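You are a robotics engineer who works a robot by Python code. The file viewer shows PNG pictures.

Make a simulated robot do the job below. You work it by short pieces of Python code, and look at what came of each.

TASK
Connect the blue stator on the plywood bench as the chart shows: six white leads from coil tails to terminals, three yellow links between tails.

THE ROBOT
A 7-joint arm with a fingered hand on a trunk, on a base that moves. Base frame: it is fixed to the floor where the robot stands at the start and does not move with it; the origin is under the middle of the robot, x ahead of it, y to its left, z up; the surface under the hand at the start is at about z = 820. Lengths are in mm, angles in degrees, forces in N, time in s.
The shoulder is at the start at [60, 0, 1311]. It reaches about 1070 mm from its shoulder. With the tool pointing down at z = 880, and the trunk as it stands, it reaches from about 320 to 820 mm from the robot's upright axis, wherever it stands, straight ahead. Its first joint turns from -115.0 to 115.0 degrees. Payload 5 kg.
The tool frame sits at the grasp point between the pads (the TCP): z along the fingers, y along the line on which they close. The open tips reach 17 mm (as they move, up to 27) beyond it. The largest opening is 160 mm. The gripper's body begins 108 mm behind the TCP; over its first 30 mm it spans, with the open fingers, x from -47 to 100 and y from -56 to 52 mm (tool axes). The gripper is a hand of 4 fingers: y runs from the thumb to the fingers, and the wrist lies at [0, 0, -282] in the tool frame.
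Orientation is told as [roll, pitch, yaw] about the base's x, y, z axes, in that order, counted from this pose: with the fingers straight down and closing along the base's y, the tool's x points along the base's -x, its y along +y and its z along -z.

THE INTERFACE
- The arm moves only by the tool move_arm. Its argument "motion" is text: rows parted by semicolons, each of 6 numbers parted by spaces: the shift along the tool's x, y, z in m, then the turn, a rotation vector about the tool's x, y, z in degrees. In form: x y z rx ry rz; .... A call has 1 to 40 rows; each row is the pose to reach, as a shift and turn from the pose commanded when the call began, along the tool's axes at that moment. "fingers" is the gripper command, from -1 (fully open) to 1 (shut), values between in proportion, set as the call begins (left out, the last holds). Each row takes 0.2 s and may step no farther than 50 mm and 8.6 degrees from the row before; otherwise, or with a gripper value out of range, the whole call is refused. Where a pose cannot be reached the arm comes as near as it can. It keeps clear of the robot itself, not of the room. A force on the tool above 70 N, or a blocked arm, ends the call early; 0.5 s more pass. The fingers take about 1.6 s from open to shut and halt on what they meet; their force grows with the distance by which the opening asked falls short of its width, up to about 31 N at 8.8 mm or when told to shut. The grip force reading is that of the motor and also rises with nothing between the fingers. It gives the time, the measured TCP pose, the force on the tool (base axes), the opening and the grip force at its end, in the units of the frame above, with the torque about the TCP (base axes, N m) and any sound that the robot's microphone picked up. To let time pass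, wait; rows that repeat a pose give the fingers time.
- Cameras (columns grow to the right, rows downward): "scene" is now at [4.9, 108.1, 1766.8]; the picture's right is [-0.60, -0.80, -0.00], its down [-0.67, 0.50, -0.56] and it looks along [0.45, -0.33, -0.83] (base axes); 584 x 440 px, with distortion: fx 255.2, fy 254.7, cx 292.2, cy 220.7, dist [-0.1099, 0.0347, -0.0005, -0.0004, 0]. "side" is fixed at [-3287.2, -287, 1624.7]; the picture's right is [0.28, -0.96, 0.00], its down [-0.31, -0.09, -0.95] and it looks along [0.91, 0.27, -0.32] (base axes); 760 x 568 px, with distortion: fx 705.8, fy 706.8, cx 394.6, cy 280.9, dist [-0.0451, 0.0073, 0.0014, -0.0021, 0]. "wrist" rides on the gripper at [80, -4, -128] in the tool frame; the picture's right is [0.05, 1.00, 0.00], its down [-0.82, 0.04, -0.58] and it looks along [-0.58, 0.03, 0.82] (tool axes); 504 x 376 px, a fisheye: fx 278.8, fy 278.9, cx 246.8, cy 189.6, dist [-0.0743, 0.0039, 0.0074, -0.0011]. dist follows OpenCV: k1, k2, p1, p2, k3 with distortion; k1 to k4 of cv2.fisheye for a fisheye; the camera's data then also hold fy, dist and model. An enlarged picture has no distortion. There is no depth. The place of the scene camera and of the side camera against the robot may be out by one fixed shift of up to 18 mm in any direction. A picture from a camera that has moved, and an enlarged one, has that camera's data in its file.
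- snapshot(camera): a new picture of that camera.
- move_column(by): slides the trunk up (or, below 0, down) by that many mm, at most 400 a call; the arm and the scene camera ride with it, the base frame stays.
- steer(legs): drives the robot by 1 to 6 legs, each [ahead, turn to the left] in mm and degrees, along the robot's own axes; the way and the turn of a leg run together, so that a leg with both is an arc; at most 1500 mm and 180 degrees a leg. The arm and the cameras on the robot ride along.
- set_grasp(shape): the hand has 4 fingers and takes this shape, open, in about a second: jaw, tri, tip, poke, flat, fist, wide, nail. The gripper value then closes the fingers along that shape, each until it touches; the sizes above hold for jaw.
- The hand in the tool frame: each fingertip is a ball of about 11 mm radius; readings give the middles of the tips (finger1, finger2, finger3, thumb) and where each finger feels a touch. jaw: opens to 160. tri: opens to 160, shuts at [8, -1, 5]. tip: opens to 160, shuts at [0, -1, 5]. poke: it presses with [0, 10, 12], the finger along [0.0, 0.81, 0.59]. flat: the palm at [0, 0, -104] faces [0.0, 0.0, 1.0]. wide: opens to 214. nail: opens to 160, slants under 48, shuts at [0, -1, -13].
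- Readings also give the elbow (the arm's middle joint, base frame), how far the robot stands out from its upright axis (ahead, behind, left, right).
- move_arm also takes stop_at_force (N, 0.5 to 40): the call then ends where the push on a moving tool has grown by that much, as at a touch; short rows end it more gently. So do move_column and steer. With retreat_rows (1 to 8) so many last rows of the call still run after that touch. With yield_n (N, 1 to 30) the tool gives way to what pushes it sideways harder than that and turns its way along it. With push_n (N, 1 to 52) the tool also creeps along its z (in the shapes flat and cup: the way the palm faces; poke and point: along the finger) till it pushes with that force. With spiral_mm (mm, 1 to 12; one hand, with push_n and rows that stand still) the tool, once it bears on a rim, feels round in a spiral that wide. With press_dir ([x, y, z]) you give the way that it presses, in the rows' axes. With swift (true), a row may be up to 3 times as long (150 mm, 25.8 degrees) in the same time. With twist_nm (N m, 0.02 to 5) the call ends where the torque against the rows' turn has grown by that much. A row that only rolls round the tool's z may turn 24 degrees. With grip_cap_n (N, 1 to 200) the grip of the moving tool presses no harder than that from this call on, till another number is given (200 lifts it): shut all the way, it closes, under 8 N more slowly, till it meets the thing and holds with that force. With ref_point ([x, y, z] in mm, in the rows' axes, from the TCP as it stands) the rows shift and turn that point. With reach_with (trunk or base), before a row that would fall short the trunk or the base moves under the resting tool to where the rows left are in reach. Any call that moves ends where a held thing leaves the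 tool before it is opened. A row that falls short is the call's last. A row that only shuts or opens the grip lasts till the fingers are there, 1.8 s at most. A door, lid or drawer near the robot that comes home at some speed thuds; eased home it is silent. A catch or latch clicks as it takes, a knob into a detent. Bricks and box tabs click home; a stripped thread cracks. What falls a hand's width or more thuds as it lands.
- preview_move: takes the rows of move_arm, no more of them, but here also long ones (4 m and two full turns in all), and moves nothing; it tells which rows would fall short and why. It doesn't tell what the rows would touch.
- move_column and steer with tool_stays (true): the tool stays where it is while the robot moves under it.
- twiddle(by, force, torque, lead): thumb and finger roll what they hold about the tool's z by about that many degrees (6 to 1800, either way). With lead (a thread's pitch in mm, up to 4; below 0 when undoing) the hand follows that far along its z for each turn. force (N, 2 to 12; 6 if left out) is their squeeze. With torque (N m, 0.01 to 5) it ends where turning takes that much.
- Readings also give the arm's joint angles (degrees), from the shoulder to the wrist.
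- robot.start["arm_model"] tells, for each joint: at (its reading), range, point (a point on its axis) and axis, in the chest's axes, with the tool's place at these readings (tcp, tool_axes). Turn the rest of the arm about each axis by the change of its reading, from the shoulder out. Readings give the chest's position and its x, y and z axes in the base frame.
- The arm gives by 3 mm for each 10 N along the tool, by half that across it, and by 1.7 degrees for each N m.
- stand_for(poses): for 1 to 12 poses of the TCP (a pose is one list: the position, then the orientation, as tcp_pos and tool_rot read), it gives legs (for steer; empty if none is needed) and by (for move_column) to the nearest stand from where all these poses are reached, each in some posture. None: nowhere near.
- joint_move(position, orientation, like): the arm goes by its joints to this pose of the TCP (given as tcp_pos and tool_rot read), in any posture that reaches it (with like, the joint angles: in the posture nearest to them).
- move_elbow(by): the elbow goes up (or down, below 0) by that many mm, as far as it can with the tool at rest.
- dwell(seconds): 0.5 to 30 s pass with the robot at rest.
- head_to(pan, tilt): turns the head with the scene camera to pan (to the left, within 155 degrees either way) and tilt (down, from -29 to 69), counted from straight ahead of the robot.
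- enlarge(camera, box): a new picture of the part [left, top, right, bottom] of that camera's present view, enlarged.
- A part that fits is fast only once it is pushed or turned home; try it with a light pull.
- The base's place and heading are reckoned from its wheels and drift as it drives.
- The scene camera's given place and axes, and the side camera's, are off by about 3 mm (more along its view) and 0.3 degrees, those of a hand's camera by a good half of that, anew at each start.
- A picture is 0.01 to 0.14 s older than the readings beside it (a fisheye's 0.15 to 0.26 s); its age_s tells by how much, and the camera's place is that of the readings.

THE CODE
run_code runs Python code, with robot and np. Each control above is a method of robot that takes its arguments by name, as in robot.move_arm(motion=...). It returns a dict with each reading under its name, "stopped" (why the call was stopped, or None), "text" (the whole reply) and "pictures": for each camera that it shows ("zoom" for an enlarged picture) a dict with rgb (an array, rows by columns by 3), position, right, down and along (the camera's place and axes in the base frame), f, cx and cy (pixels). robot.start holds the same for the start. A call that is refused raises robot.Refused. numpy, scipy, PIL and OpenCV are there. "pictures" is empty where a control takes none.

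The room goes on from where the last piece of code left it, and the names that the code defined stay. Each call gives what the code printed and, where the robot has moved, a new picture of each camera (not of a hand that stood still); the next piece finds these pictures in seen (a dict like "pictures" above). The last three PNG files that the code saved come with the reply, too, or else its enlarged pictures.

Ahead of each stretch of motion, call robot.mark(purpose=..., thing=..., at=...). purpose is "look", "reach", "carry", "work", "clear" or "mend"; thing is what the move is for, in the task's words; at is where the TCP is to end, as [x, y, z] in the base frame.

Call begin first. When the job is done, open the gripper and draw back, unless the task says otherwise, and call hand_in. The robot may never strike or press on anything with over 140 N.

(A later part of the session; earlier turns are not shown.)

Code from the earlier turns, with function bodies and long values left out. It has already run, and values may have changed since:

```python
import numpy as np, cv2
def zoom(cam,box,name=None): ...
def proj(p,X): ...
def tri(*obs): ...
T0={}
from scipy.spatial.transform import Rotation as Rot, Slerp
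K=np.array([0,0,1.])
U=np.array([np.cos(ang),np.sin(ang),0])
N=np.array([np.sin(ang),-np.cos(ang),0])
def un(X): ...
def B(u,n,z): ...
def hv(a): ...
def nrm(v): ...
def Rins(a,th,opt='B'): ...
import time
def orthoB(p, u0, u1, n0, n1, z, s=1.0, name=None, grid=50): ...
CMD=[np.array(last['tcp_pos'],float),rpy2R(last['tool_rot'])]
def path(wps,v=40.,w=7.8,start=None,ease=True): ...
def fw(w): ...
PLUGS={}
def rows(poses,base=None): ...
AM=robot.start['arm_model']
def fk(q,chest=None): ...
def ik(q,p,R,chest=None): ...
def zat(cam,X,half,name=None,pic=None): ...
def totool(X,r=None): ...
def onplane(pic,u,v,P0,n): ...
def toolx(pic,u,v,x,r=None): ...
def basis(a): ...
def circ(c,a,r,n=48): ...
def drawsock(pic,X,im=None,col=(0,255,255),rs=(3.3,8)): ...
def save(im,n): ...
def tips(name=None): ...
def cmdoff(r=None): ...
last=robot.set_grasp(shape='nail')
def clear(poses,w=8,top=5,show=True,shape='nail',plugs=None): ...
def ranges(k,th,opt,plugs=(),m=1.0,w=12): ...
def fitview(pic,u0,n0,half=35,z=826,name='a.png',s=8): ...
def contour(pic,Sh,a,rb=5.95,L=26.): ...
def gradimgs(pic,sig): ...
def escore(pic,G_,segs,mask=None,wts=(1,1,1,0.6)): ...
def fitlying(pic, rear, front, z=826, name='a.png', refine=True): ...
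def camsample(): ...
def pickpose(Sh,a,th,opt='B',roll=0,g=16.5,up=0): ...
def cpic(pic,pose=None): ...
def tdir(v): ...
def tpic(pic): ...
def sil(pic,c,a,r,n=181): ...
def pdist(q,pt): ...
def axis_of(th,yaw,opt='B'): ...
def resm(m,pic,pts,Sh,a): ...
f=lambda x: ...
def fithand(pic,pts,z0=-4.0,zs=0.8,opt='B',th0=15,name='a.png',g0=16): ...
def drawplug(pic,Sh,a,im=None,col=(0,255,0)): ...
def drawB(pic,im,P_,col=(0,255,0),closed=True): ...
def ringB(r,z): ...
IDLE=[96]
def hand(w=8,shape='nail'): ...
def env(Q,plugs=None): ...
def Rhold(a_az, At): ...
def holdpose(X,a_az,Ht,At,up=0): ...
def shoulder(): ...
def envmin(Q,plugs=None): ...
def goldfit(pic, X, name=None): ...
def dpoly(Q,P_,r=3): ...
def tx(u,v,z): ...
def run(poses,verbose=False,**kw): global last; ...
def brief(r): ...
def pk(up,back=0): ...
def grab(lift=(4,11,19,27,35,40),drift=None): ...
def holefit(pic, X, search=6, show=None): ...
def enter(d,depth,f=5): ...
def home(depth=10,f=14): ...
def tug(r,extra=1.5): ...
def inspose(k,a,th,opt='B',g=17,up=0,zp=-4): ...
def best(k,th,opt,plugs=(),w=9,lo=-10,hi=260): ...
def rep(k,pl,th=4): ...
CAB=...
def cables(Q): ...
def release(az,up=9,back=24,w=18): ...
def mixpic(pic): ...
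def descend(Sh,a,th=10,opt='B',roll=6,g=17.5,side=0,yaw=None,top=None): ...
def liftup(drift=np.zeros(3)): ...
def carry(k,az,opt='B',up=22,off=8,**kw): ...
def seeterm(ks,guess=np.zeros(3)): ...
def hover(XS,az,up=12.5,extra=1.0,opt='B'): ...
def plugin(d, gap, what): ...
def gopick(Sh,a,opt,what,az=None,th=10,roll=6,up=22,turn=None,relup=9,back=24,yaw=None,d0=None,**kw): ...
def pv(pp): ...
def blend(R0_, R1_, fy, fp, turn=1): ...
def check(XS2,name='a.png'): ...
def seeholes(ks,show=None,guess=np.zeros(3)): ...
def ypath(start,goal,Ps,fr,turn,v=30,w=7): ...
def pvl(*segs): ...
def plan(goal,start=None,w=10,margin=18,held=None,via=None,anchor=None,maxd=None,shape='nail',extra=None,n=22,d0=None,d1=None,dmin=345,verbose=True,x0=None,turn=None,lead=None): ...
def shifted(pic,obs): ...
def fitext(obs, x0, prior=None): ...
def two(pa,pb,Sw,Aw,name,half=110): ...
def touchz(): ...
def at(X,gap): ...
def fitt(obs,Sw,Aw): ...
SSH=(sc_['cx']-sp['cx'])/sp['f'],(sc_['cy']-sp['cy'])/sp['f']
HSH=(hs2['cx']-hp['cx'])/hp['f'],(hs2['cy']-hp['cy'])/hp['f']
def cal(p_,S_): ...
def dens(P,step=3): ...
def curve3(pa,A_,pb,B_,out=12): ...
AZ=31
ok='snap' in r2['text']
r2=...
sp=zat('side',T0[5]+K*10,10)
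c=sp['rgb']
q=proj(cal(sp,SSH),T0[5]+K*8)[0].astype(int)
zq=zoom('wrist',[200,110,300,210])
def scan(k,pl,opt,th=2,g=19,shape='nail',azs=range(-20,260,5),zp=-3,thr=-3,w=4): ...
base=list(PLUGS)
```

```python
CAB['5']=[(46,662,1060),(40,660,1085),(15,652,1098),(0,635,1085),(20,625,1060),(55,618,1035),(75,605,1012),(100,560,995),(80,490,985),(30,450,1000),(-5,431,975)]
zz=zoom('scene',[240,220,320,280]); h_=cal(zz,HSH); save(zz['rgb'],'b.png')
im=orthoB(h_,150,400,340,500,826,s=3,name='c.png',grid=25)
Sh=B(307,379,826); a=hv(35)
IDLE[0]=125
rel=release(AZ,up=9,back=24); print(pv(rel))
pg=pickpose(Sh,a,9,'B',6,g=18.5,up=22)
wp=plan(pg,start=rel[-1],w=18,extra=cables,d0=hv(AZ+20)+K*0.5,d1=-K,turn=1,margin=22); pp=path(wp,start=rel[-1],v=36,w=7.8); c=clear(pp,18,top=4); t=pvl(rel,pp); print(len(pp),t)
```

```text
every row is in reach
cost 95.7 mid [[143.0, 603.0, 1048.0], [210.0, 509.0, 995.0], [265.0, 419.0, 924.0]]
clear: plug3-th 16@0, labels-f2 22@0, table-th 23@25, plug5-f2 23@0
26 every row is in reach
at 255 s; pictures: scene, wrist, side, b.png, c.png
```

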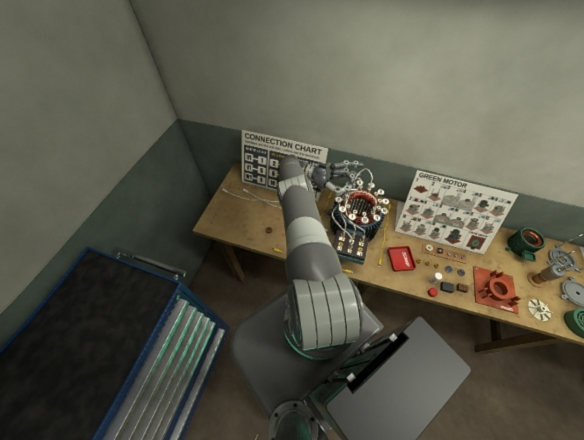

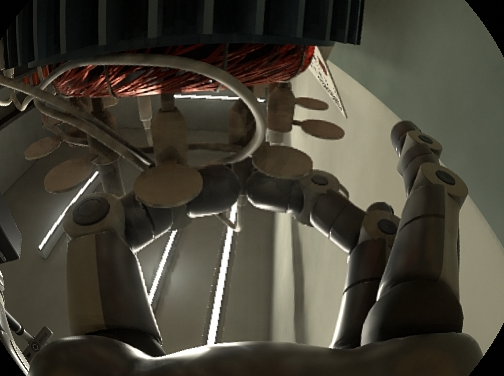

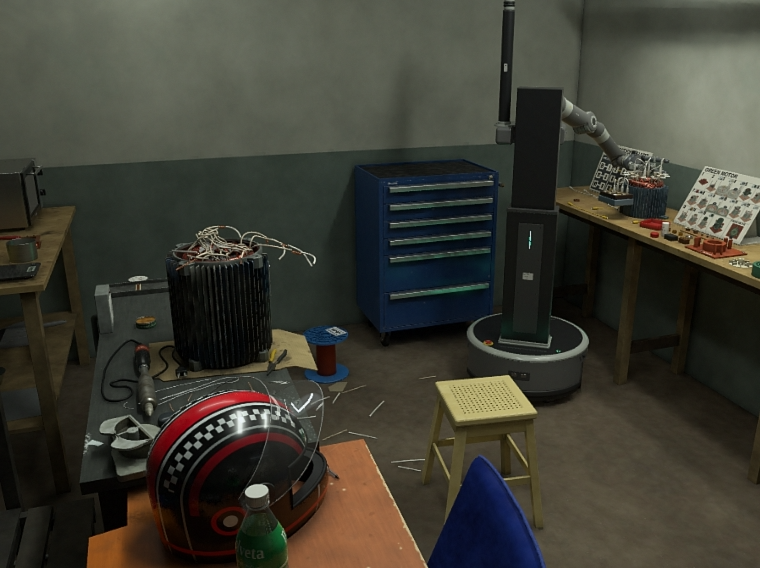

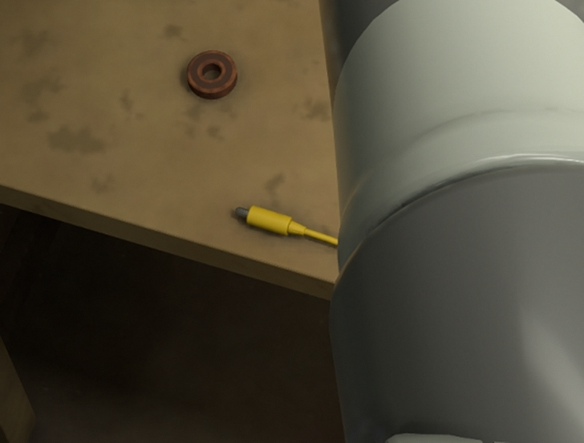

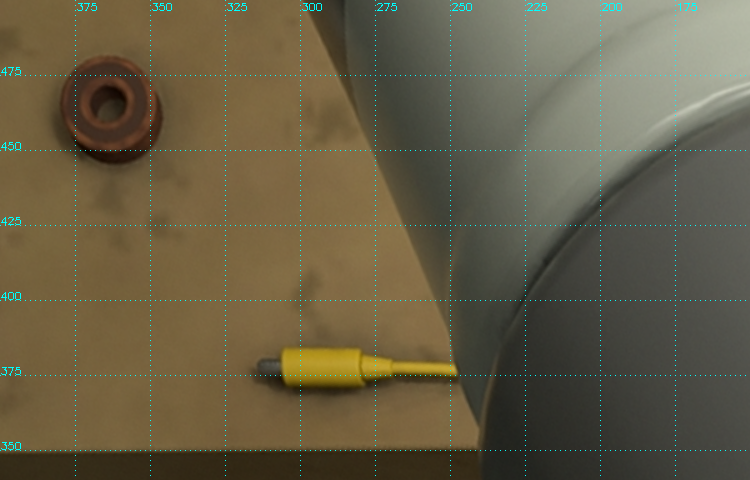

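```python
def cabclear(pp,w=18,shape='nail'):
    C_,r_,nm=hand(w,shape); out=[]
    for p_,R_ in pp:
        W=C_@R_.T+p_; Q=np.stack([W@U,W@N,W[:,2]],1); d_=cables(Q)-r_; out.append('%.0f%s'%(d_.min(),nm[np.argmin(d_)][:2]))
    return ' '.join(out)
Sh=B(305.5,378,826); pg=pickpose(Sh,a,9,'B',6,g=18.5,up=22)
rel=release(AZ,up=8,back=24); rel=rel+[(rel[-1][0]+hv(50)*18+K*4,rel[-1][1])]
wp=plan(pg,start=rel[-1],w=18,extra=cables,d0=hv(AZ+25)+K*0.2,d1=-K,turn=1,margin=25); pp=path(wp,start=rel[-1],v=36,w=7.8); c=clear(pp,18,top=4); t=pvl(rel,pp); print(len(pp),t); print(cabclear(rel+pp))
if c>12 and 'every row' in t:
    robot.mark(purpose='clear',thing='the plug in tail 5',at=[float(x) for x in rel[-1][0]]); run(rel,fingers=fw(18))
    robot.mark(purpose='reach',thing='left plug of the front yellow link',at=[float(x) for x in pg[0]-K*22]); r=run(pp); time.sleep(0.3)
    zp=zat('wrist',Sh-13*a,50,'a.png'); z3=zoom('side',[590,135,690,210],'b.png')
```

```text
cost 98.8 mid [[160.0, 584.0, 1041.0], [220.0, 493.0, 987.0], [268.0, 413.0, 918.0]]
clear: table-th 23@25, labels-th 24@0, chart-idle 25@3, plug3-th 29@0
26 would fall short: row 7 (row 7: the arm would meet the robot's body; short by 16.0 mm and 0.0 degrees; another posture of the arm reaches the last pos
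-16th -16th -15th -10th -2th 8th 24th 29th 37th 45th 53th 60th 64th 66th 70th 76th 83th 87th 92th 97th 103th 110th 117th 122th 127th 133th 141th 151th 159ca 144ca 127ca 114ca 108ca
at 255 s; pictures: scene, wrist, side
```

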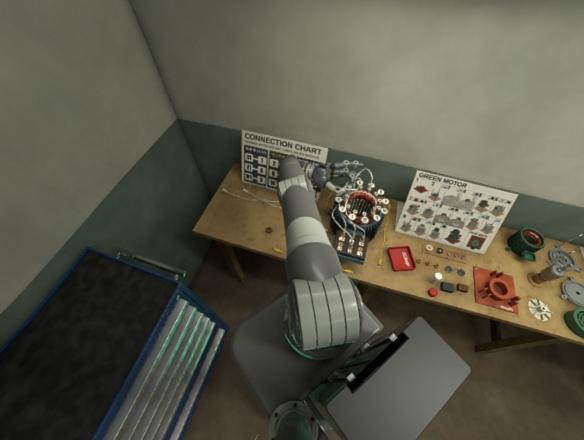

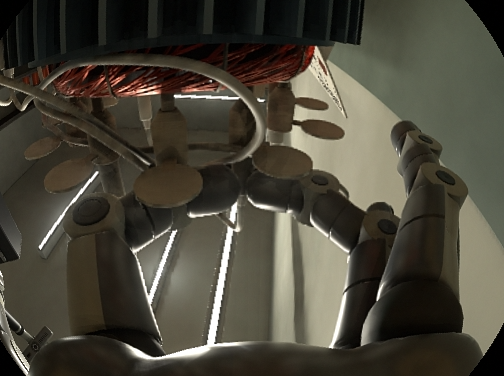

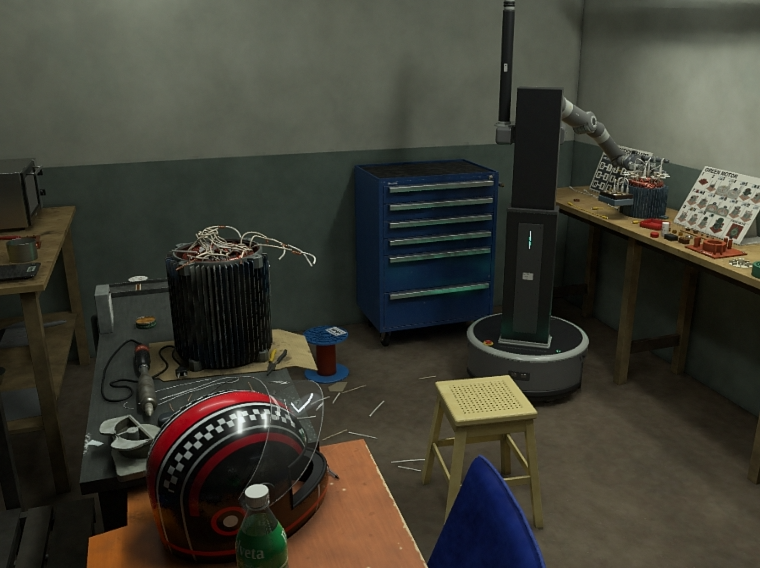

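```python
rel=release(AZ,up=9,back=24)
wp=plan(pg,start=rel[-1],w=18,extra=cables,d0=hv(AZ+12)+K*0.4,d1=-K,turn=1,margin=25); pp=path(wp,start=rel[-1],v=36,w=7.8); c=clear(pp,18,top=4); t=pvl(rel,pp); print(len(pp),t); print(cabclear(rel+pp))
if c>12 and 'every row' in t:
    robot.mark(purpose='clear',thing='the plug in tail 5',at=[float(x) for x in rel[-1][0]]); run(rel,fingers=fw(18))
    robot.mark(purpose='reach',thing='left plug of the front yellow link',at=[float(x) for x in pg[0]-K*22]); r=run(pp); time.sleep(0.3)
    zp=zat('wrist',Sh-13*a,50,'a.png'); z3=zoom('side',[590,135,690,210],'b.png')
```

```text
cost 95.7 mid [[144.0, 601.0, 1047.0], [210.0, 506.0, 994.0], [264.0, 418.0, 923.0]]
clear: plug3-th 16@0, labels-f2 21@0, tails-th 23@0, table-th 23@25
26 every row is in reach
-16th -16th -15th -10th -2th 9th 14th 22th 28th 36th 45th 54th 61th 63th 66th 72th 78th 83th 88th 94th 102th 110th 117th 122th 129th 137th 148th 157ca 143ca 127ca 114ca 108ca
t 257.0 un [  67.2  660.6 1052.9] err [ 1.2  0.7 -0.4] rot [ 0.2 -0.2  0.1] F [-0.5, 1.5, -0.6] w 19.2 g 0.0 elbow [ 206.  358. 1228.] q [  27.  107.  -19.   16. -112.  146.  -24.] 
t 262.6 un [288.6 377.5 843.6] err [ 0.9  1.5 -0.1] rot [ 0.2  0.1 -0. ] F [0.3, 0.6, -0.1] w 18.4 g 0.0 elbow [ 178.  376. 1508.] q [  35.   65.    8.  113. -140.   -6.  -13.]
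at 263 s; pictures: scene, wrist, side, a.png, b.png
```

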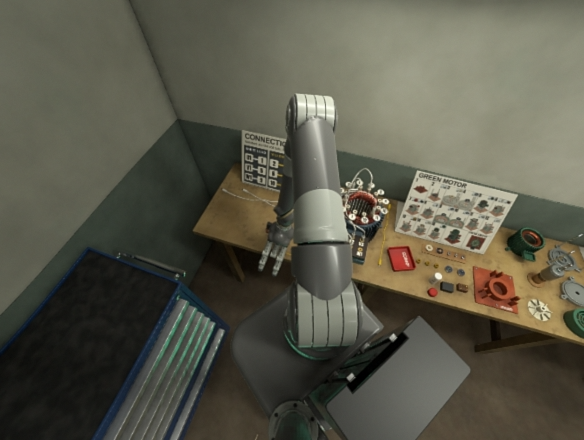

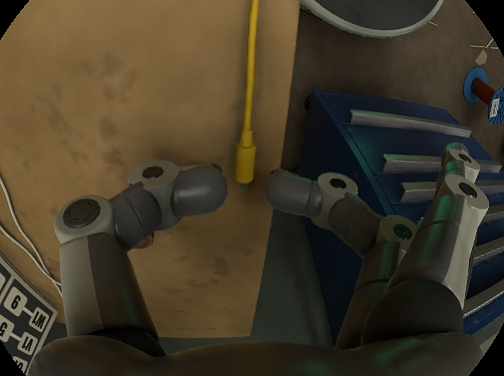

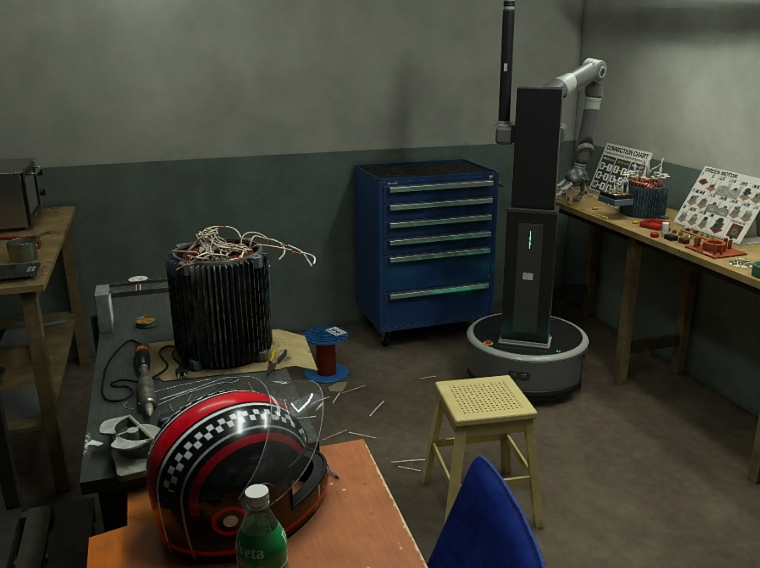

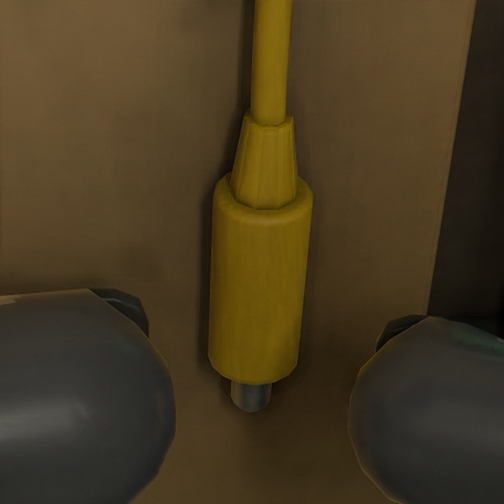

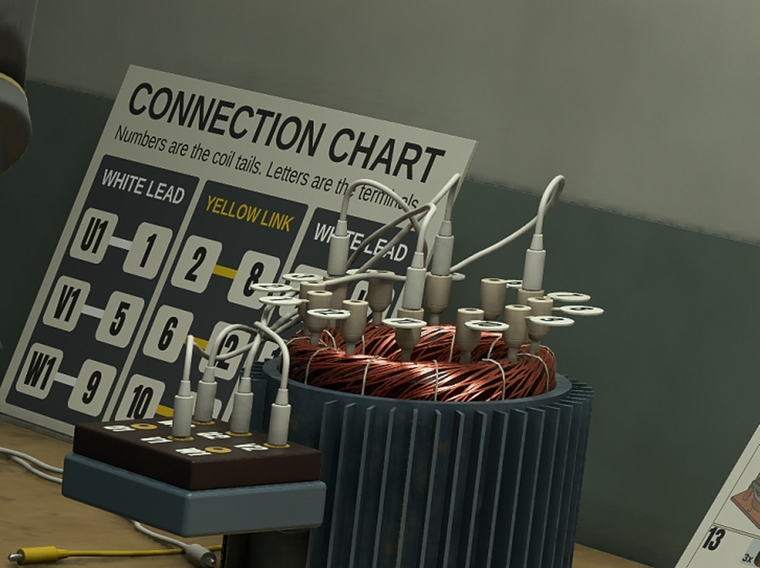

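```python
mp=mixpic(zp)
Sh,a=fitlying(mp,(263,197),(253,360))
r=descend(Sh,a,th=9,opt='B',roll=6,g=18.5)
if r['stopped']:
    r=run([tuple(CMD)]*3,fingers=fw(0.5),grip_cap_n=8,push_n=3,press_dir=tdir(-K)); print(r['fingertips'])
zp=zoom('wrist',[200,136,294,230],'b.png')
```

```text
shoulder [305.8 376.7 826. ] dir 34.8
t 265.5 un [289.6 375.6 820.3] err [ 1.5  1.  -0. ] rot [-0.   0.1  0.2] F [0.6, 0.8, 1.4] w 18.4 g 0.0 elbow [ 180.  386. 1484.] q [  36.   68.    9.  111. -140.   -4.  -15.] STOP stopped in row 11: the force on the tool changed by as much as was ask
    ['touch: [-, -, -, [7.4, -23.2, -2.1]]']
above plan -1.4
t 268.0 un [289.5 375.7 819.8] err [1.5 1.1 0.7] rot [0.1 0.1 0.2] F [-0.4, -0.1, 3.3] w 5.5 g 7.9 elbow [ 178.  387. 1486.] q [  36.   69.    9.  111. -140.   -4.  -15.] 
    ['mean force: [0.05, 0.18, 3.33]', 'touch: [-, [-2.3, 4.5, -5.6], -, [-2.6, -6.0, -6.7]]']
[[29.7, 95.0, 5.0], [0.1, 12.2, -12.3], [-30.0, 95.5, 3.5], [0.3, -15.4, -13.9]]
at 268 s; pictures: scene, wrist, side, a.png, b.png
```

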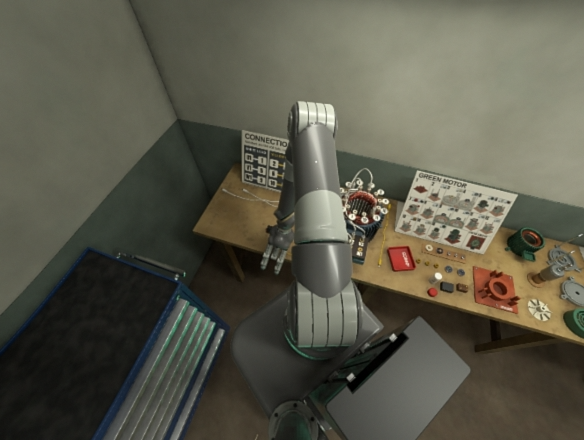

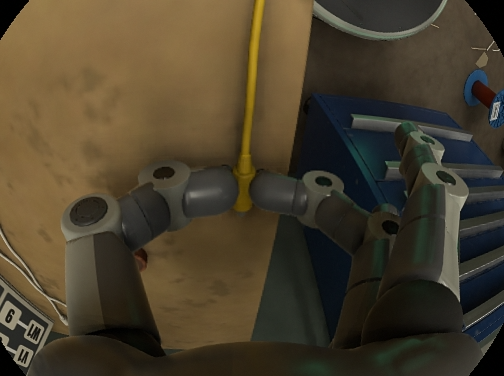

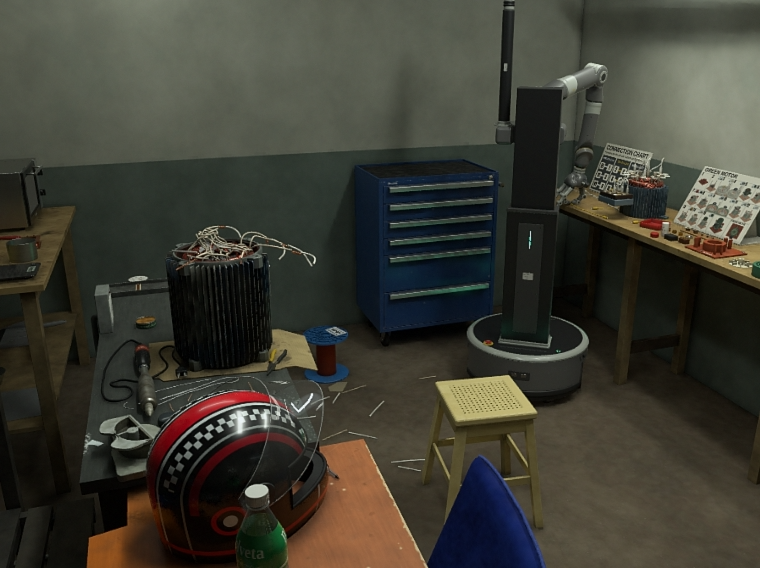

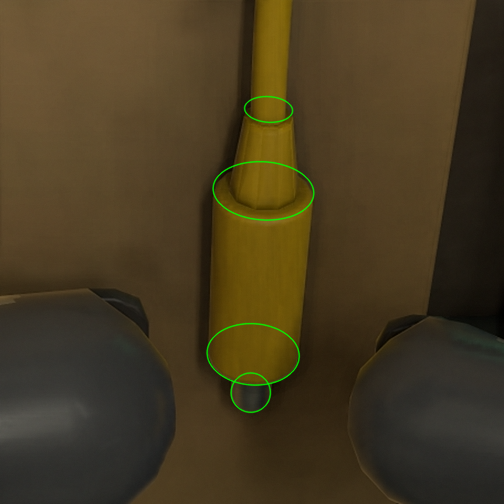

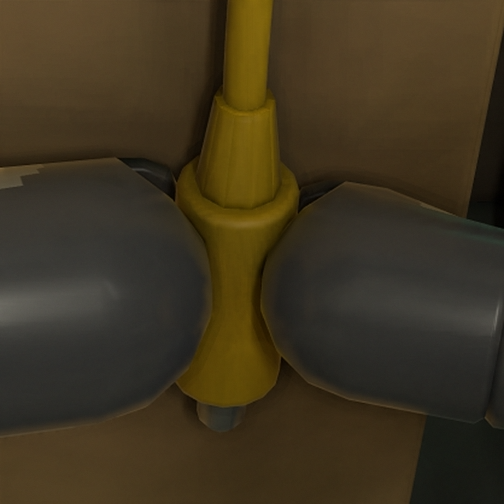

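```python
IDLE[0]=96; base=list(PLUGS)
for th in (2,6):
  for az in range(12,26,2):
    R=Rins(az,th,'B'); P=T0[4]+K*18-R@np.array([0,-2,-3.5]); print(th,az,end=' '); clear([(P,R)],4,top=4)
print('2 B',scan(2,base,'B',thr=-1,g=18,azs=range(0,130,3)))
print(pv([(T0[4]+K*14-Rins(17,3,'B')@np.array([0,-2,-3.5]),Rins(17,3,'B'))]))
```

```text
2 12 clear: chart-wrist -20@0, plug5-th 0@0, labels-th 8@0, tails-th 8@0
2 14 clear: chart-wrist -11@0, plug5-th 1@0, labels-idle 7@0, tails-th 8@0
2 16 clear: chart-wrist -1@0, plug5-th 3@0, labels-idle 4@0, plug3-f2 8@0
2 18 clear: labels-idle 1@0, plug5-th 4@0, plug3-f2 7@0, chart-wrist 8@0
2 20 clear: labels-idle -1@0, plug5-th 5@0, plug3-f2 6@0, tails-th 8@0
2 22 clear: labels-idle -3@0, plug3-f2 5@0, plug5-th 6@0, tails-th 8@0
2 24 clear: labels-idle -4@0, plug3-f2 4@0, plug5-th 7@0, tails-th 8@0
6 12 clear: chart-wrist -13@0, plug5-th 0@0, tails-th 9@0, labels-th 9@0
6 14 clear: chart-wrist -4@0, plug5-th 1@0, labels-idle 8@0, tails-th 9@0
6 16 clear: plug5-th 3@0, chart-wrist 6@0, labels-idle 6@0, plug3-f2 8@0
6 18 clear: labels-idle 3@0, plug5-th 4@0, plug3-f2 7@0, tails-th 9@0
6 20 clear: labels-idle 0@0, plug5-th 5@0, plug3-f2 6@0, tails-th 9@0
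6 22 clear: labels-idle -2@0, plug3-f2 5@0, plug5-th 6@0, tails-th 9@0
6 24 clear: labels-idle -3@0, plug3-f2 4@0, plug5-th 7@0, tails-th 9@0
2 B 3:2(plug5-th) 6:1(plug3-th) 9:-0(plug3-th) 72:1(plug3-th) 75:2(plug3-th) 78:2(labels-idle)
would fall short: row 1 (row 1: the arm is stretched; short by 31.0 mm and 7.0 degrees; the last pose is in reach with the trunk moved by -100.0 mm; w
at 268 s; pictures: scene, wrist, side
```

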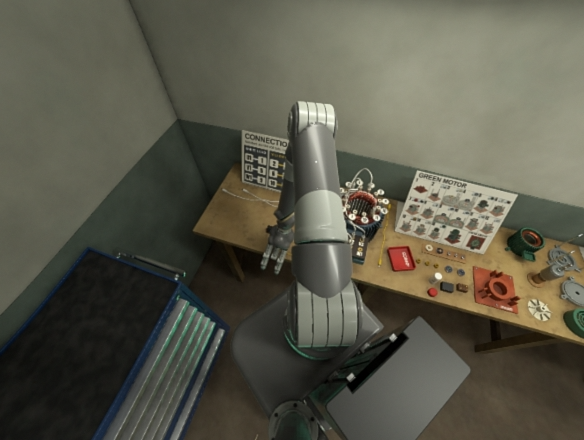

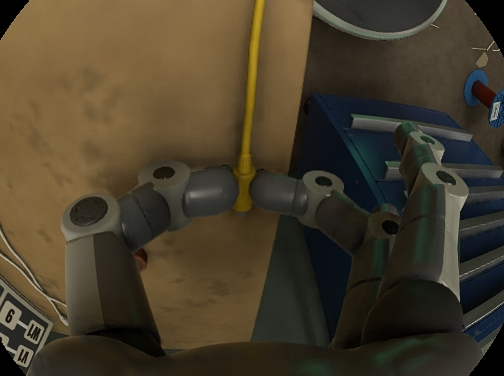

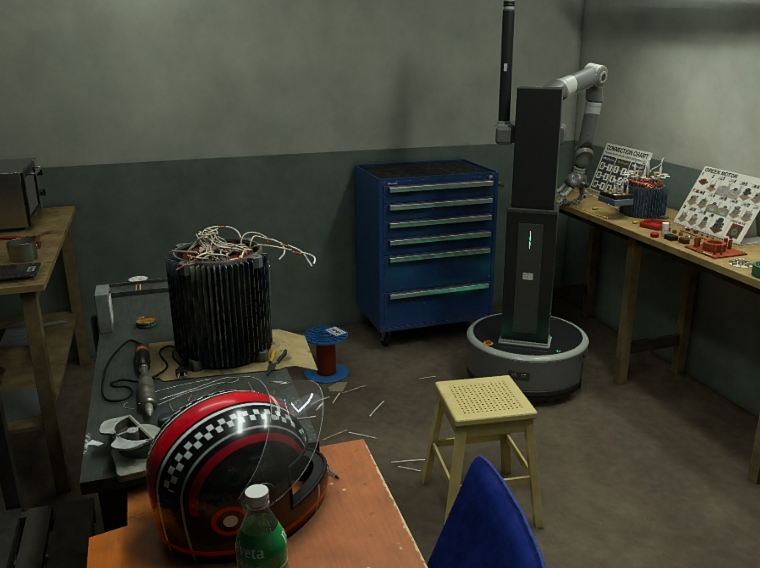

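```python
sc=robot.snapshot(camera='scene')['pictures']['scene']; sd=robot.snapshot(camera='side')['pictures']['side']
print('cabinet corners',[un(tri((sc,*qa),(sd,*qb))[0]).round() for qa,qb in (((88,248),(466,160)),((183,284),(497,172)))])
def Rz(R,deg): return R@Rot.from_rotvec([0,0,deg],degrees=True).as_matrix()
p0,Rc=CMD[0].copy(),CMD[1]
lift=[(p0+K*h+(N*5)*d_,Rc) for h,d_ in ((4,0),(11,0),(19,0.1),(28,0.4),(38,1))]
AZ=75; Hq=np.array([-18.5,-2.3,-3.5]); Aq=axis_of(3,0,'B')
pe=holdpose(T0[2]+hv(AZ)*42,AZ,Hq,Aq,up=36); pe=(pe[0],Rz(pe[1],-13))
wps=[(B(285,395,950),Rins(40,55,'B')),(B(262,420,1050),Rz(Rins(48,28,'B'),-8)),(B(195,480,1088),Rz(Rins(62,10,'B'),-17)),pe]
pp=path(wps,start=lift[-1],v=24,w=6); c=clear(pp,8); print(len(pp),pvl(lift,pp,[holdpose(T0[2],AZ,Hq,Aq,up=-5)])); print(cabclear(pp,8))
```

```text
cabinet corners [array([991.,  82., 969.]), array([539.,  74., 971.])]
clear: table-th 40@0, labels-th 42@24, plug3-th 46@24, tails-th 56@24, coil-th 77@24
25 would fall short: row 29, 30, 31 (row 29: the arm would meet the robot's body; short by 19.0 mm and 2.0 degrees; another posture of the arm reaches th
110ca 123ca 140ca 157ca 173ca 190ca 208ca 208th 208th 207th 206th 204th 202th 198th 190th 178f2 161id 142id 121id 101id 83id 68id 59id 49th 43th
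at 268 s; pictures: scene, wrist, side
```

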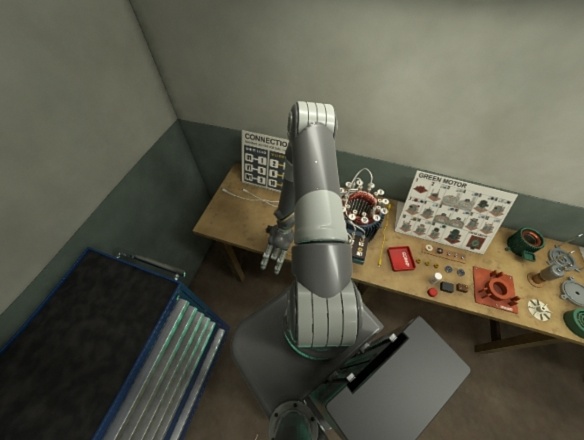

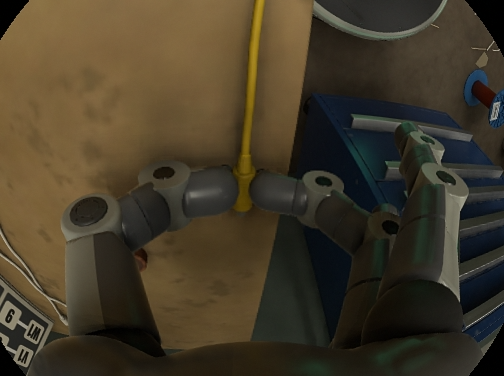

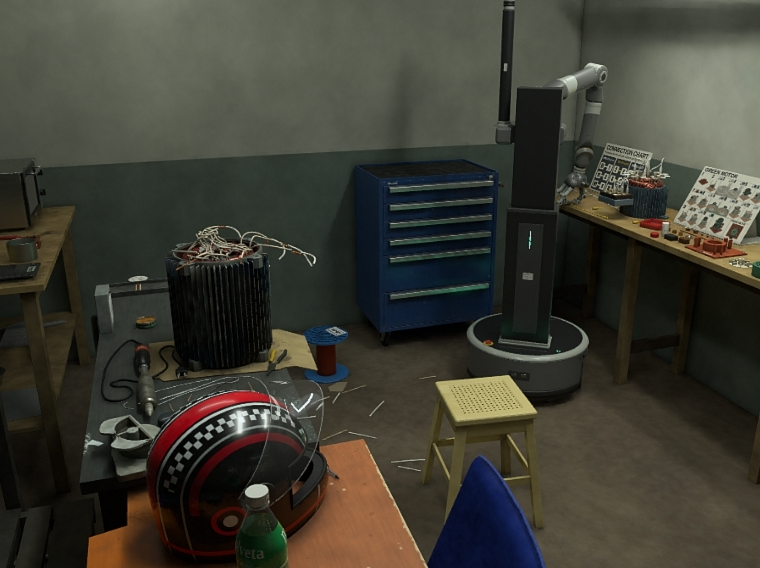

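```python
fin=[holdpose(T0[2]+hv(AZ)*10,AZ,Hq,Aq,up=22),holdpose(T0[2],AZ,Hq,Aq,up=-5)]
print(robot.preview_move(motion=rows(lift+pp+fin))['text'])
def try_(wps,nm):
    pp=path(wps,start=lift[-1],v=24,w=6); print(nm,len(pp),pvl(lift,pp,fin)); return pp
V={}
V[1]=try_([(B(280,400,930),Rins(25,55,'B')),(B(255,430,1040),Rz(Rins(35,25,'B'),-8)),(B(190,485,1088),Rz(Rins(55,8,'B'),-17)),pe],1)
V[2]=try_([(B(280,400,930),Rins(60,60,'B')),(B(255,430,1040),Rz(Rins(70,30,'B'),-8)),(B(190,485,1088),Rz(Rins(75,10,'B'),-17)),pe],2)
V[3]=try_([(B(280,400,930),Rz(Rins(35,60,'B'),-15)),(B(255,430,1040),Rz(Rins(45,30,'B'),-22)),(B(190,485,1088),Rz(Rins(62,10,'B'),-20)),pe],3)
V[4]=try_([(B(280,400,930),Rz(Rins(35,60,'B'),10)),(B(255,430,1040),Rz(Rins(45,30,'B'),0)),(B(190,485,1088),Rz(Rins(62,10,'B'),-15)),pe],4)
```

```text
would fall short: row 29, 30, 31, 32 (row 29: the arm would meet the robot's body; short by 19.0 mm and 2.0 degrees; another posture of the arm reaches the last pose; with reach_with the robot looks for a place from which the rows are in reach)
fingertips at the last pose, as now bent (base frame): [[265.0, -418.0, 1068.0], [350.0, -422.0, 1039.0], [265.0, -414.0, 1008.0], [377.0, -427.0, 1039.0]]
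1 25 would fall short: row 29, 30, 31, 32 (row 29: the arm would meet the robot's body; short by 16.0 mm and 2.0 degrees; another posture of the arm reache
2 25 would fall short: row 28, 29, 30, 31, 32 (row 28: the arm would meet the robot's body; short by 24.0 mm and 1.0 degrees; another posture of the arm re
3 24 would fall short: row 28, 29, 30, 31 (row 28: the arm would meet the robot's body; short by 17.0 mm and 2.0 degrees; another posture of the arm reache
4 25 would fall short: row 29, 30, 31, 32 (row 29: the arm would meet the robot's body; short by 18.0 mm and 2.0 degrees; another posture of the arm reache
at 268 s; pictures: scene, wrist, side
```

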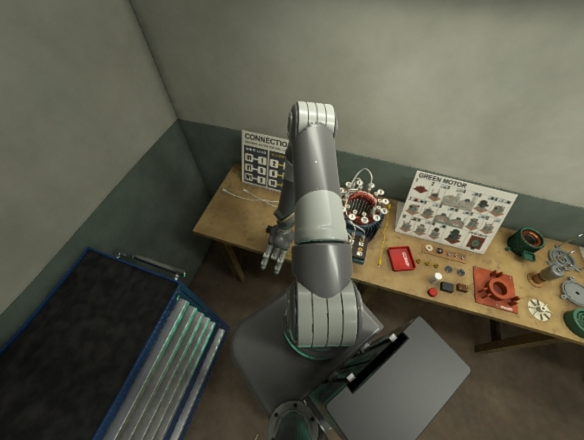

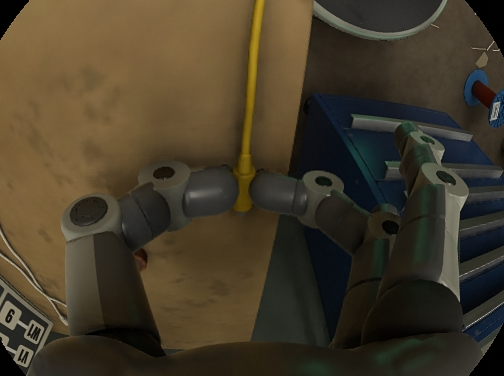

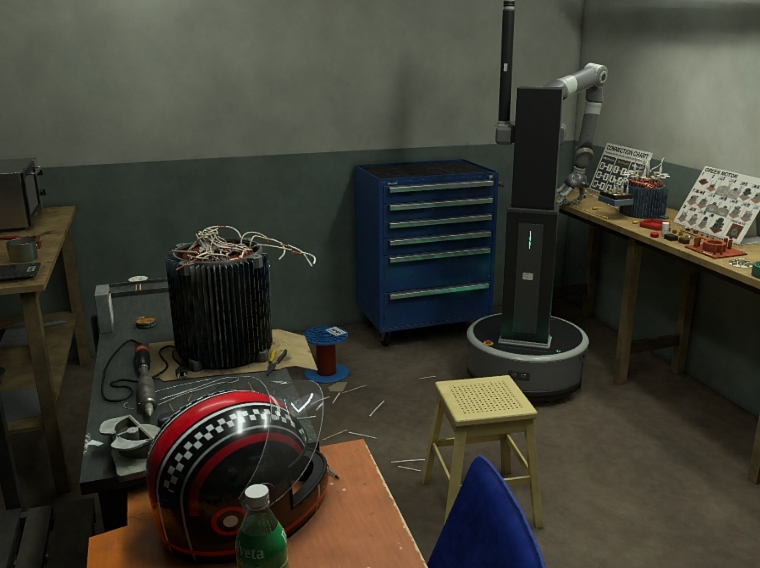

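```python
print([j['range'] for j in AM['joints']] if 'joints' in AM else AM.keys())
q=np.array(last['joint angles'])
for i,(p_,R_) in enumerate(lift+pp+fin):
    q,e=ik(q,p_,R_)
    if i%3==0: print(i+1,q.round(),un(fk(q)[3][3]).round())
```

```text
dict_keys(['at', 'range', 'point', 'axis', 'slides', 'tcp', 'tool_axes'])
1 [  37.   68.    9.  112. -140.   -3.  -15.] [ 173.  388. 1488.]
4 [  36.   65.    9.  114. -139.   -5.  -14.] [ 176.  379. 1512.]
7 [  17.   61.   -5.  113. -136.  -14.   -2.] [ 264.  320. 1536.]
10 [ -11.   64.  -28.  108. -138.  -33.   24.] [ 373.  201. 1519.]
13 [ -24.   71.  -39.  101. -143.  -53.   44.] [ 414.  128. 1482.]
16 [ -30.   74.  -44.   95. -149.  -70.   51.] [ 425.   94. 1462.]
19 [ -34.   78.  -47.   93. -156.  -79.   52.] [ 432.   73. 1440.]
22 [ -36.   82.  -50.   97. -168.  -73.   45.] [ 437.   57. 1411.]
25 [ -38.   89.  -52.  104. -179.  -58.   42.] [ 438.   45. 1368.]
28 [ -40.   97.  -54.  112. -186.  -42.   45.] [ 432.   36. 1310.]
31 [ -38.  107.  -57.  112. -183.  -32.   54.] [ 414.   49. 1247.]
at 268 s; pictures: none, as the robot has not moved
```

```python
print(AM['range'])
def family(q,p,R,n=14,step=12):
    out=[]
    for sgn in (-1,1):
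        qq=np.array(q,float)
        for i in range(n):
            a_,Ra,ax,pt=fk(qq); J=np.concatenate([np.cross(ax,a_-pt)/300,ax],1).T; nv=np.linalg.svd(J)[2][-1]
            el=pt[3]; sw=nrm(pt[5]-pt[1]); de=(fk(qq+nv*0.1)[3][3]-el); s_=np.sign(np.cross(sw,el-pt[1])@de)*sgn
            qq,e=ik(qq+nv*s_*step/np.abs(nv).max(),p,R); out.append((sgn*(i+1),qq.copy()))
    out.append((0,np.array(q))); out.sort(key=lambda x:x[0])
    for i,qq in out[::2]: print(i,qq.round(),un(fk(qq)[3][3]).round())
family(q,*fin[-1])
```

```text
[[-112.0, 112.0], [-18.0, 155.0], [-147.0, 147.0], [2.0, 147.0], [-164.0, 164.0], [-164.0, 164.0], [-172.0, 172.0]]
-14 [-132.  176.  -23.  108.  -57.  -96.   14.] [ 66.  40. 994.]
-12 [-108.  174.  -45.  108.  -60.  -93.   13.] [ 79.  33. 995.]
-10 [-84. 169. -65. 108. -67. -86.  10.] [112.  17. 999.]
-8 [-64. 154. -72. 108. -88. -66.   5.] [ 207.  -11. 1030.]
-6 [ -54.  139.  -68.  108. -111.  -48.    9.] [ 293.  -12. 1082.]
-4 [ -47.  127.  -64.  108. -134.  -38.   20.] [ 348.    5. 1135.]
-2 [ -42.  118.  -60.  108. -158.  -33.   37.] [ 382.   29. 1182.]
0 [ -36.  110.  -56.  108. -182.  -32.   56.] [ 405.   58. 1227.]
2 [ -30.  102.  -50.  108. -206.  -37.   77.] [ 418.   99. 1278.]
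4 [ -18.   90.  -40.  108. -227.  -51.   98.] [ 412.  171. 1349.]
6 [   1.   79.  -22.  108. -241.  -77.  115.] [ 353.  274. 1421.]
8 [  20.   75.   -4.  108. -245. -101.  125.] [ 266.  351. 1447.]
10 [  38.   76.   13.  108. -245. -125.  133.] [ 170.  400. 1438.]
12 [  52.   81.   26.  108. -240. -149.  144.] [  88.  421. 1408.]
14 [  59.   85.   33.  108. -227. -172.  160.] [  46.  423. 1384.]
at 268 s; pictures: none, as the robot has not moved
```

```python
def simend(pp):
    q=np.array(last['joint angles']); o=[]
    for i,(p_,R_) in enumerate(pp):
        q,e=ik(q,p_,R_)
        if i in (8,14,len(pp)-1): o.append(q.round().tolist()[4:])
    return o
res_=[]
for az1 in (-10,10,35):
  for (n1,z1,e1) in ((410,885,70),(430,900,60),(400,900,75)):
    wps=[(B(280,n1,z1),Rz(Rins(35,e1,'B'),0) if az1==35 else Rot.from_rotvec(K*np.radians(az1-35)).as_matrix()@Rins(35,e1,'B')@Rot.from_rotvec([0,0,az1-35],degrees=True).as_matrix()),(B(255,445,1020),Rz(Rins(40,25,'B'),-8)),(B(190,490,1085),Rz(Rins(58,8,'B'),-17)),pe]
    pq=path(wps,start=lift[-1],v=24,w=6); t=pvl(lift,pq,fin); print(az1,n1,z1,e1,len(pq),t[:70],simend(lift+pq)); res_.append((t,pq))
```

```text
-10 410 885 70 25 would fall short: row 29, 30, 31, 32 (row 29: the arm would meet the r [[-138.0, -42.0, 21.0], [-149.0, -74.0, 53.0], [-199.0, -38.0, 56.0]]
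-10 430 900 60 26 would fall short: row 30, 31, 32, 33 (row 30: the arm would meet the r [[-138.0, -46.0, 22.0], [-147.0, -79.0, 54.0], [-204.0, -40.0, 61.0]]
-10 400 900 75 25 would fall short: row 29, 30, 31, 32 (row 29: the arm would meet the r [[-138.0, -40.0, 21.0], [-149.0, -72.0, 52.0], [-198.0, -38.0, 55.0]]
10 410 885 70 25 would fall short: row 29, 30, 31, 32 (row 29: the arm would meet the r [[-137.0, -35.0, 20.0], [-147.0, -73.0, 53.0], [-196.0, -37.0, 53.0]]
10 430 900 60 25 would fall short: row 29, 30, 31, 32 (row 29: the arm would meet the r [[-137.0, -40.0, 21.0], [-147.0, -77.0, 55.0], [-199.0, -38.0, 56.0]]
10 400 900 75 24 would fall short: row 28, 29, 30, 31 (row 28: the arm would meet the r [[-138.0, -35.0, 20.0], [-148.0, -74.0, 53.0], [-195.0, -37.0, 52.0]]
35 410 885 70 25 would fall short: row 29, 30, 31, 32 (row 29: the arm would meet the r [[-135.0, -26.0, 16.0], [-145.0, -68.0, 51.0], [-190.0, -36.0, 48.0]]
35 430 900 60 25 would fall short: row 29, 30, 31, 32 (row 29: the arm would meet the r [[-136.0, -29.0, 18.0], [-145.0, -70.0, 54.0], [-191.0, -36.0, 49.0]]
35 400 900 75 25 would fall short: row 29, 30, 31, 32 (row 29: the arm would meet the r [[-136.0, -25.0, 15.0], [-146.0, -68.0, 50.0], [-190.0, -36.0, 48.0]]
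at 268 s; pictures: scene, wrist, side
```

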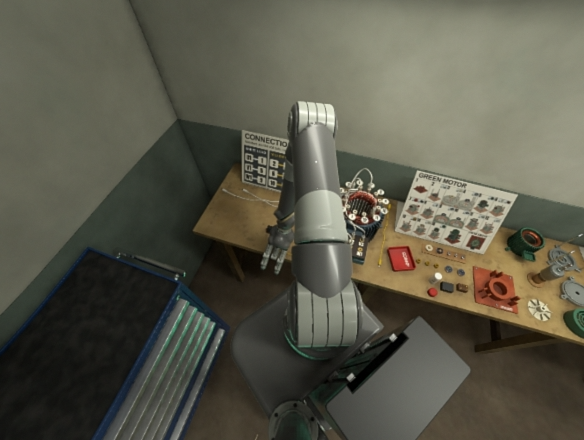

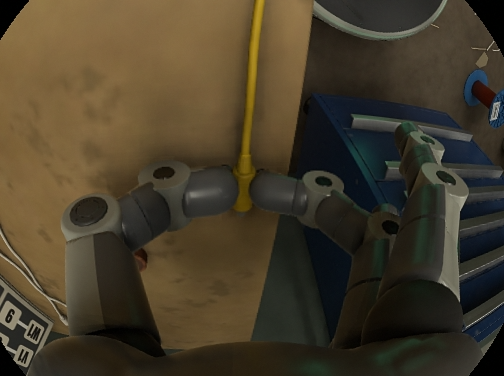

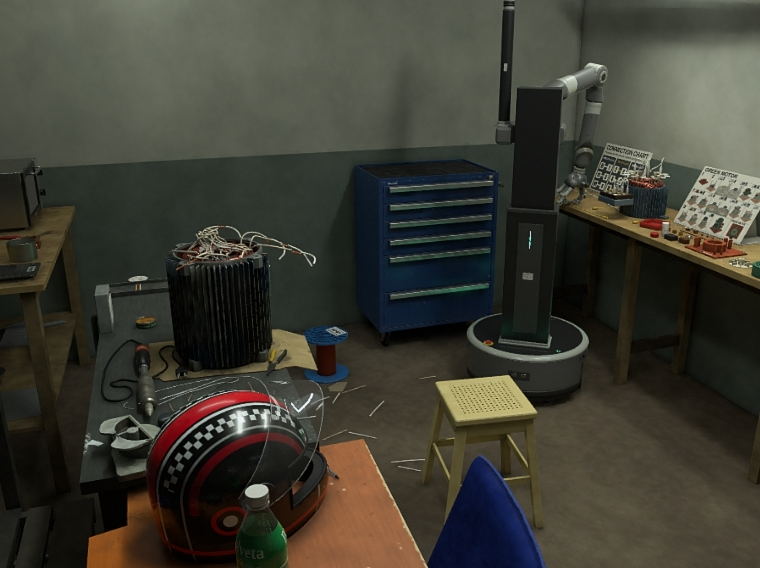

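```python
q=np.array(last['joint angles']); print(un(fk(q+np.array([0,0,0,0,0,1,0]))[1][:,2]-fk(q)[1][:,2])*57)
def Rx(R,deg): return R@Rot.from_rotvec([deg,0,0],degrees=True).as_matrix()
res_={}
for sx in (15,28):
  for (e1,z1) in ((80,900),(65,930)):
    R1=Rx(Rins(35,e1,'B'),sx); R2=Rz(Rx(Rins(40,35,'B'),sx),-5)
    wps=[(B(280,425,z1),R1),(B(250,460,1030),R2),(B(185,500,1085),Rz(Rins(68,10,'B'),-17)),pe]
    pq=path(wps,start=lift[-1],v=24,w=6); t=pvl(lift,pq,fin); print(sx,e1,un(R1[:,2]),len(pq),t[:70],simend(lift+pq)); res_[sx,e1]=pq
```

```text
[-0.2  0.8 -0.1]
15 80 [-0.2  0.3 -1. ] 25 would fall short: row 28, 29, 30, 31, 32 (row 28: the arm would meet t [[-133.0, -1.0, -4.0], [-135.0, -46.0, 32.0], [-164.0, -34.0, 26.0]]
15 65 [-0.4  0.3 -0.9] 25 would fall short: row 28, 29, 30, 31, 32 (row 28: the arm would meet t [[-134.0, -14.0, 7.0], [-142.0, -48.0, 40.0], [-173.0, -34.0, 33.0]]
28 80 [-0.2  0.5 -0.9] 27 every row is in reach [[-138.0, 15.0, -14.0], [-82.0, 31.0, -68.0], [-92.0, 69.0, -124.0]]
28 65 [-0.4  0.5 -0.8] 26 would fall short: row 29, 30, 31, 32, 33 (row 29: the arm would meet t [[-133.0, -1.0, -4.0], [-127.0, -30.0, 29.0], [-157.0, -35.0, 20.0]]
at 268 s; pictures: scene, wrist, side
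```

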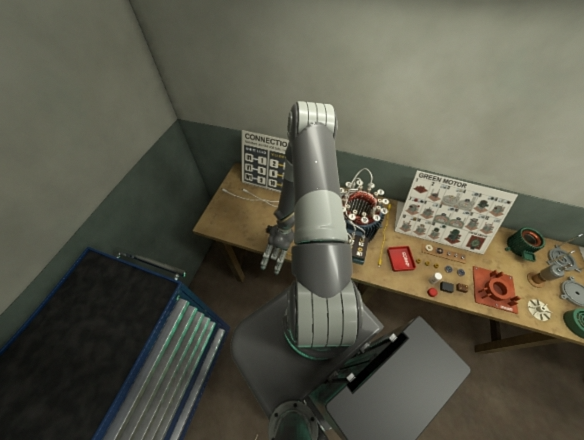

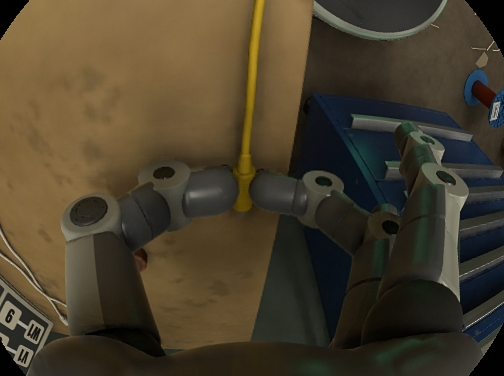

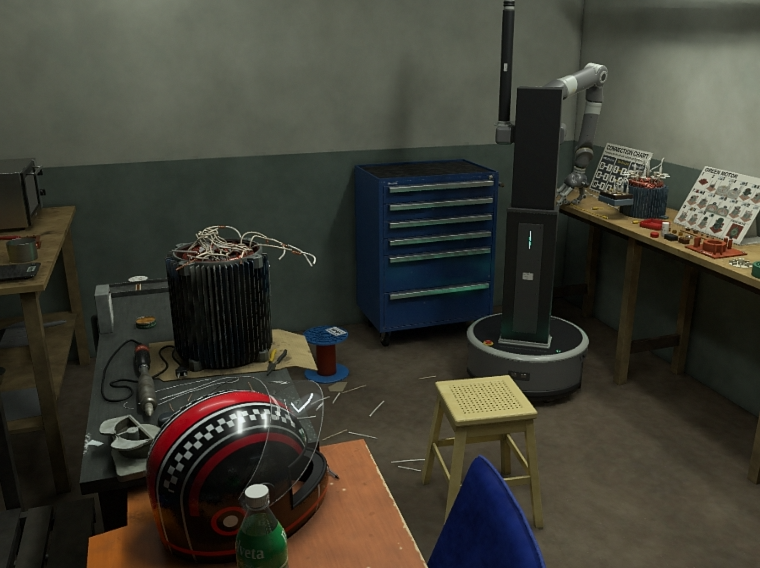

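```python
R1=Rx(Rins(35,82,'B'),30); R2=Rz(Rx(Rins(40,38,'B'),30),-5)
wps=[(B(280,418,910),R1),(B(250,445,1035),R2),(B(185,495,1086),Rz(Rins(69,10,'B'),-17)),pe]
pp=path(wps,start=lift[-1],v=24,w=6); t=pvl(lift,pp,fin); c=clear(pp,8); print(len(pp),t,simend(lift+pp))
if c>15 and 'every row' in t:
    robot.mark(purpose='carry',thing='yellow link to tail 2',at=[float(x) for x in holdpose(T0[2],AZ,Hq,Aq)[0]])
    r=run(lift)
    if r['width']>1.5 and r['grip_force']>4:
        r=run(pp,fingers=1,grip_cap_n=20); time.sleep(1.0)
        zp=zoom('wrist',[210,146,284,220],'a.png'); hp=zoom('scene',[290,170,390,265],'b.png'); sp=zoom('side',[585,145,675,215],'c.png')
```

```text
clear: table-idle 30@6, labels-th 42@27, plug3-th 46@27, tails-th 56@27, coil-th 77@27
28 every row is in reach [[-140.0, 18.0, -16.0], [-98.0, 35.0, -54.0], [-95.0, 73.0, -124.0]]
t 269.6 un [290.5 381.5 857.2] err [2.4 1.9 0.1] rot [0.1 0.1 0.2] F [0.2, 0.0, 0.4] w 4.5 g 8.6 elbow [ 180.  372. 1522.] q [  34.   63.    7.  114. -138.   -8.  -14.] 
    ['touch: [-, [-1.6, 3.6, -5.7], -, [-2.9, -7.0, -6.2]]']
t 275.5 un [  73.1  535.4 1082.7] err [-0.   1.1  3.6] rot [ 0.4 -0.   0.1] F [0.9, -0.5, 0.0] w 1.8 g 20.3 elbow [ 383.  216. 1456.] q [  -8.   73.  -26.  114.  -96.   72. -124.] 
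    ['touch: [-, [-4.3, 3.9, -2.6], -, [-5.2, -7.0, -3.0]]']
at 277 s; pictures: scene, wrist, side, a.png, b.png, c.png
```

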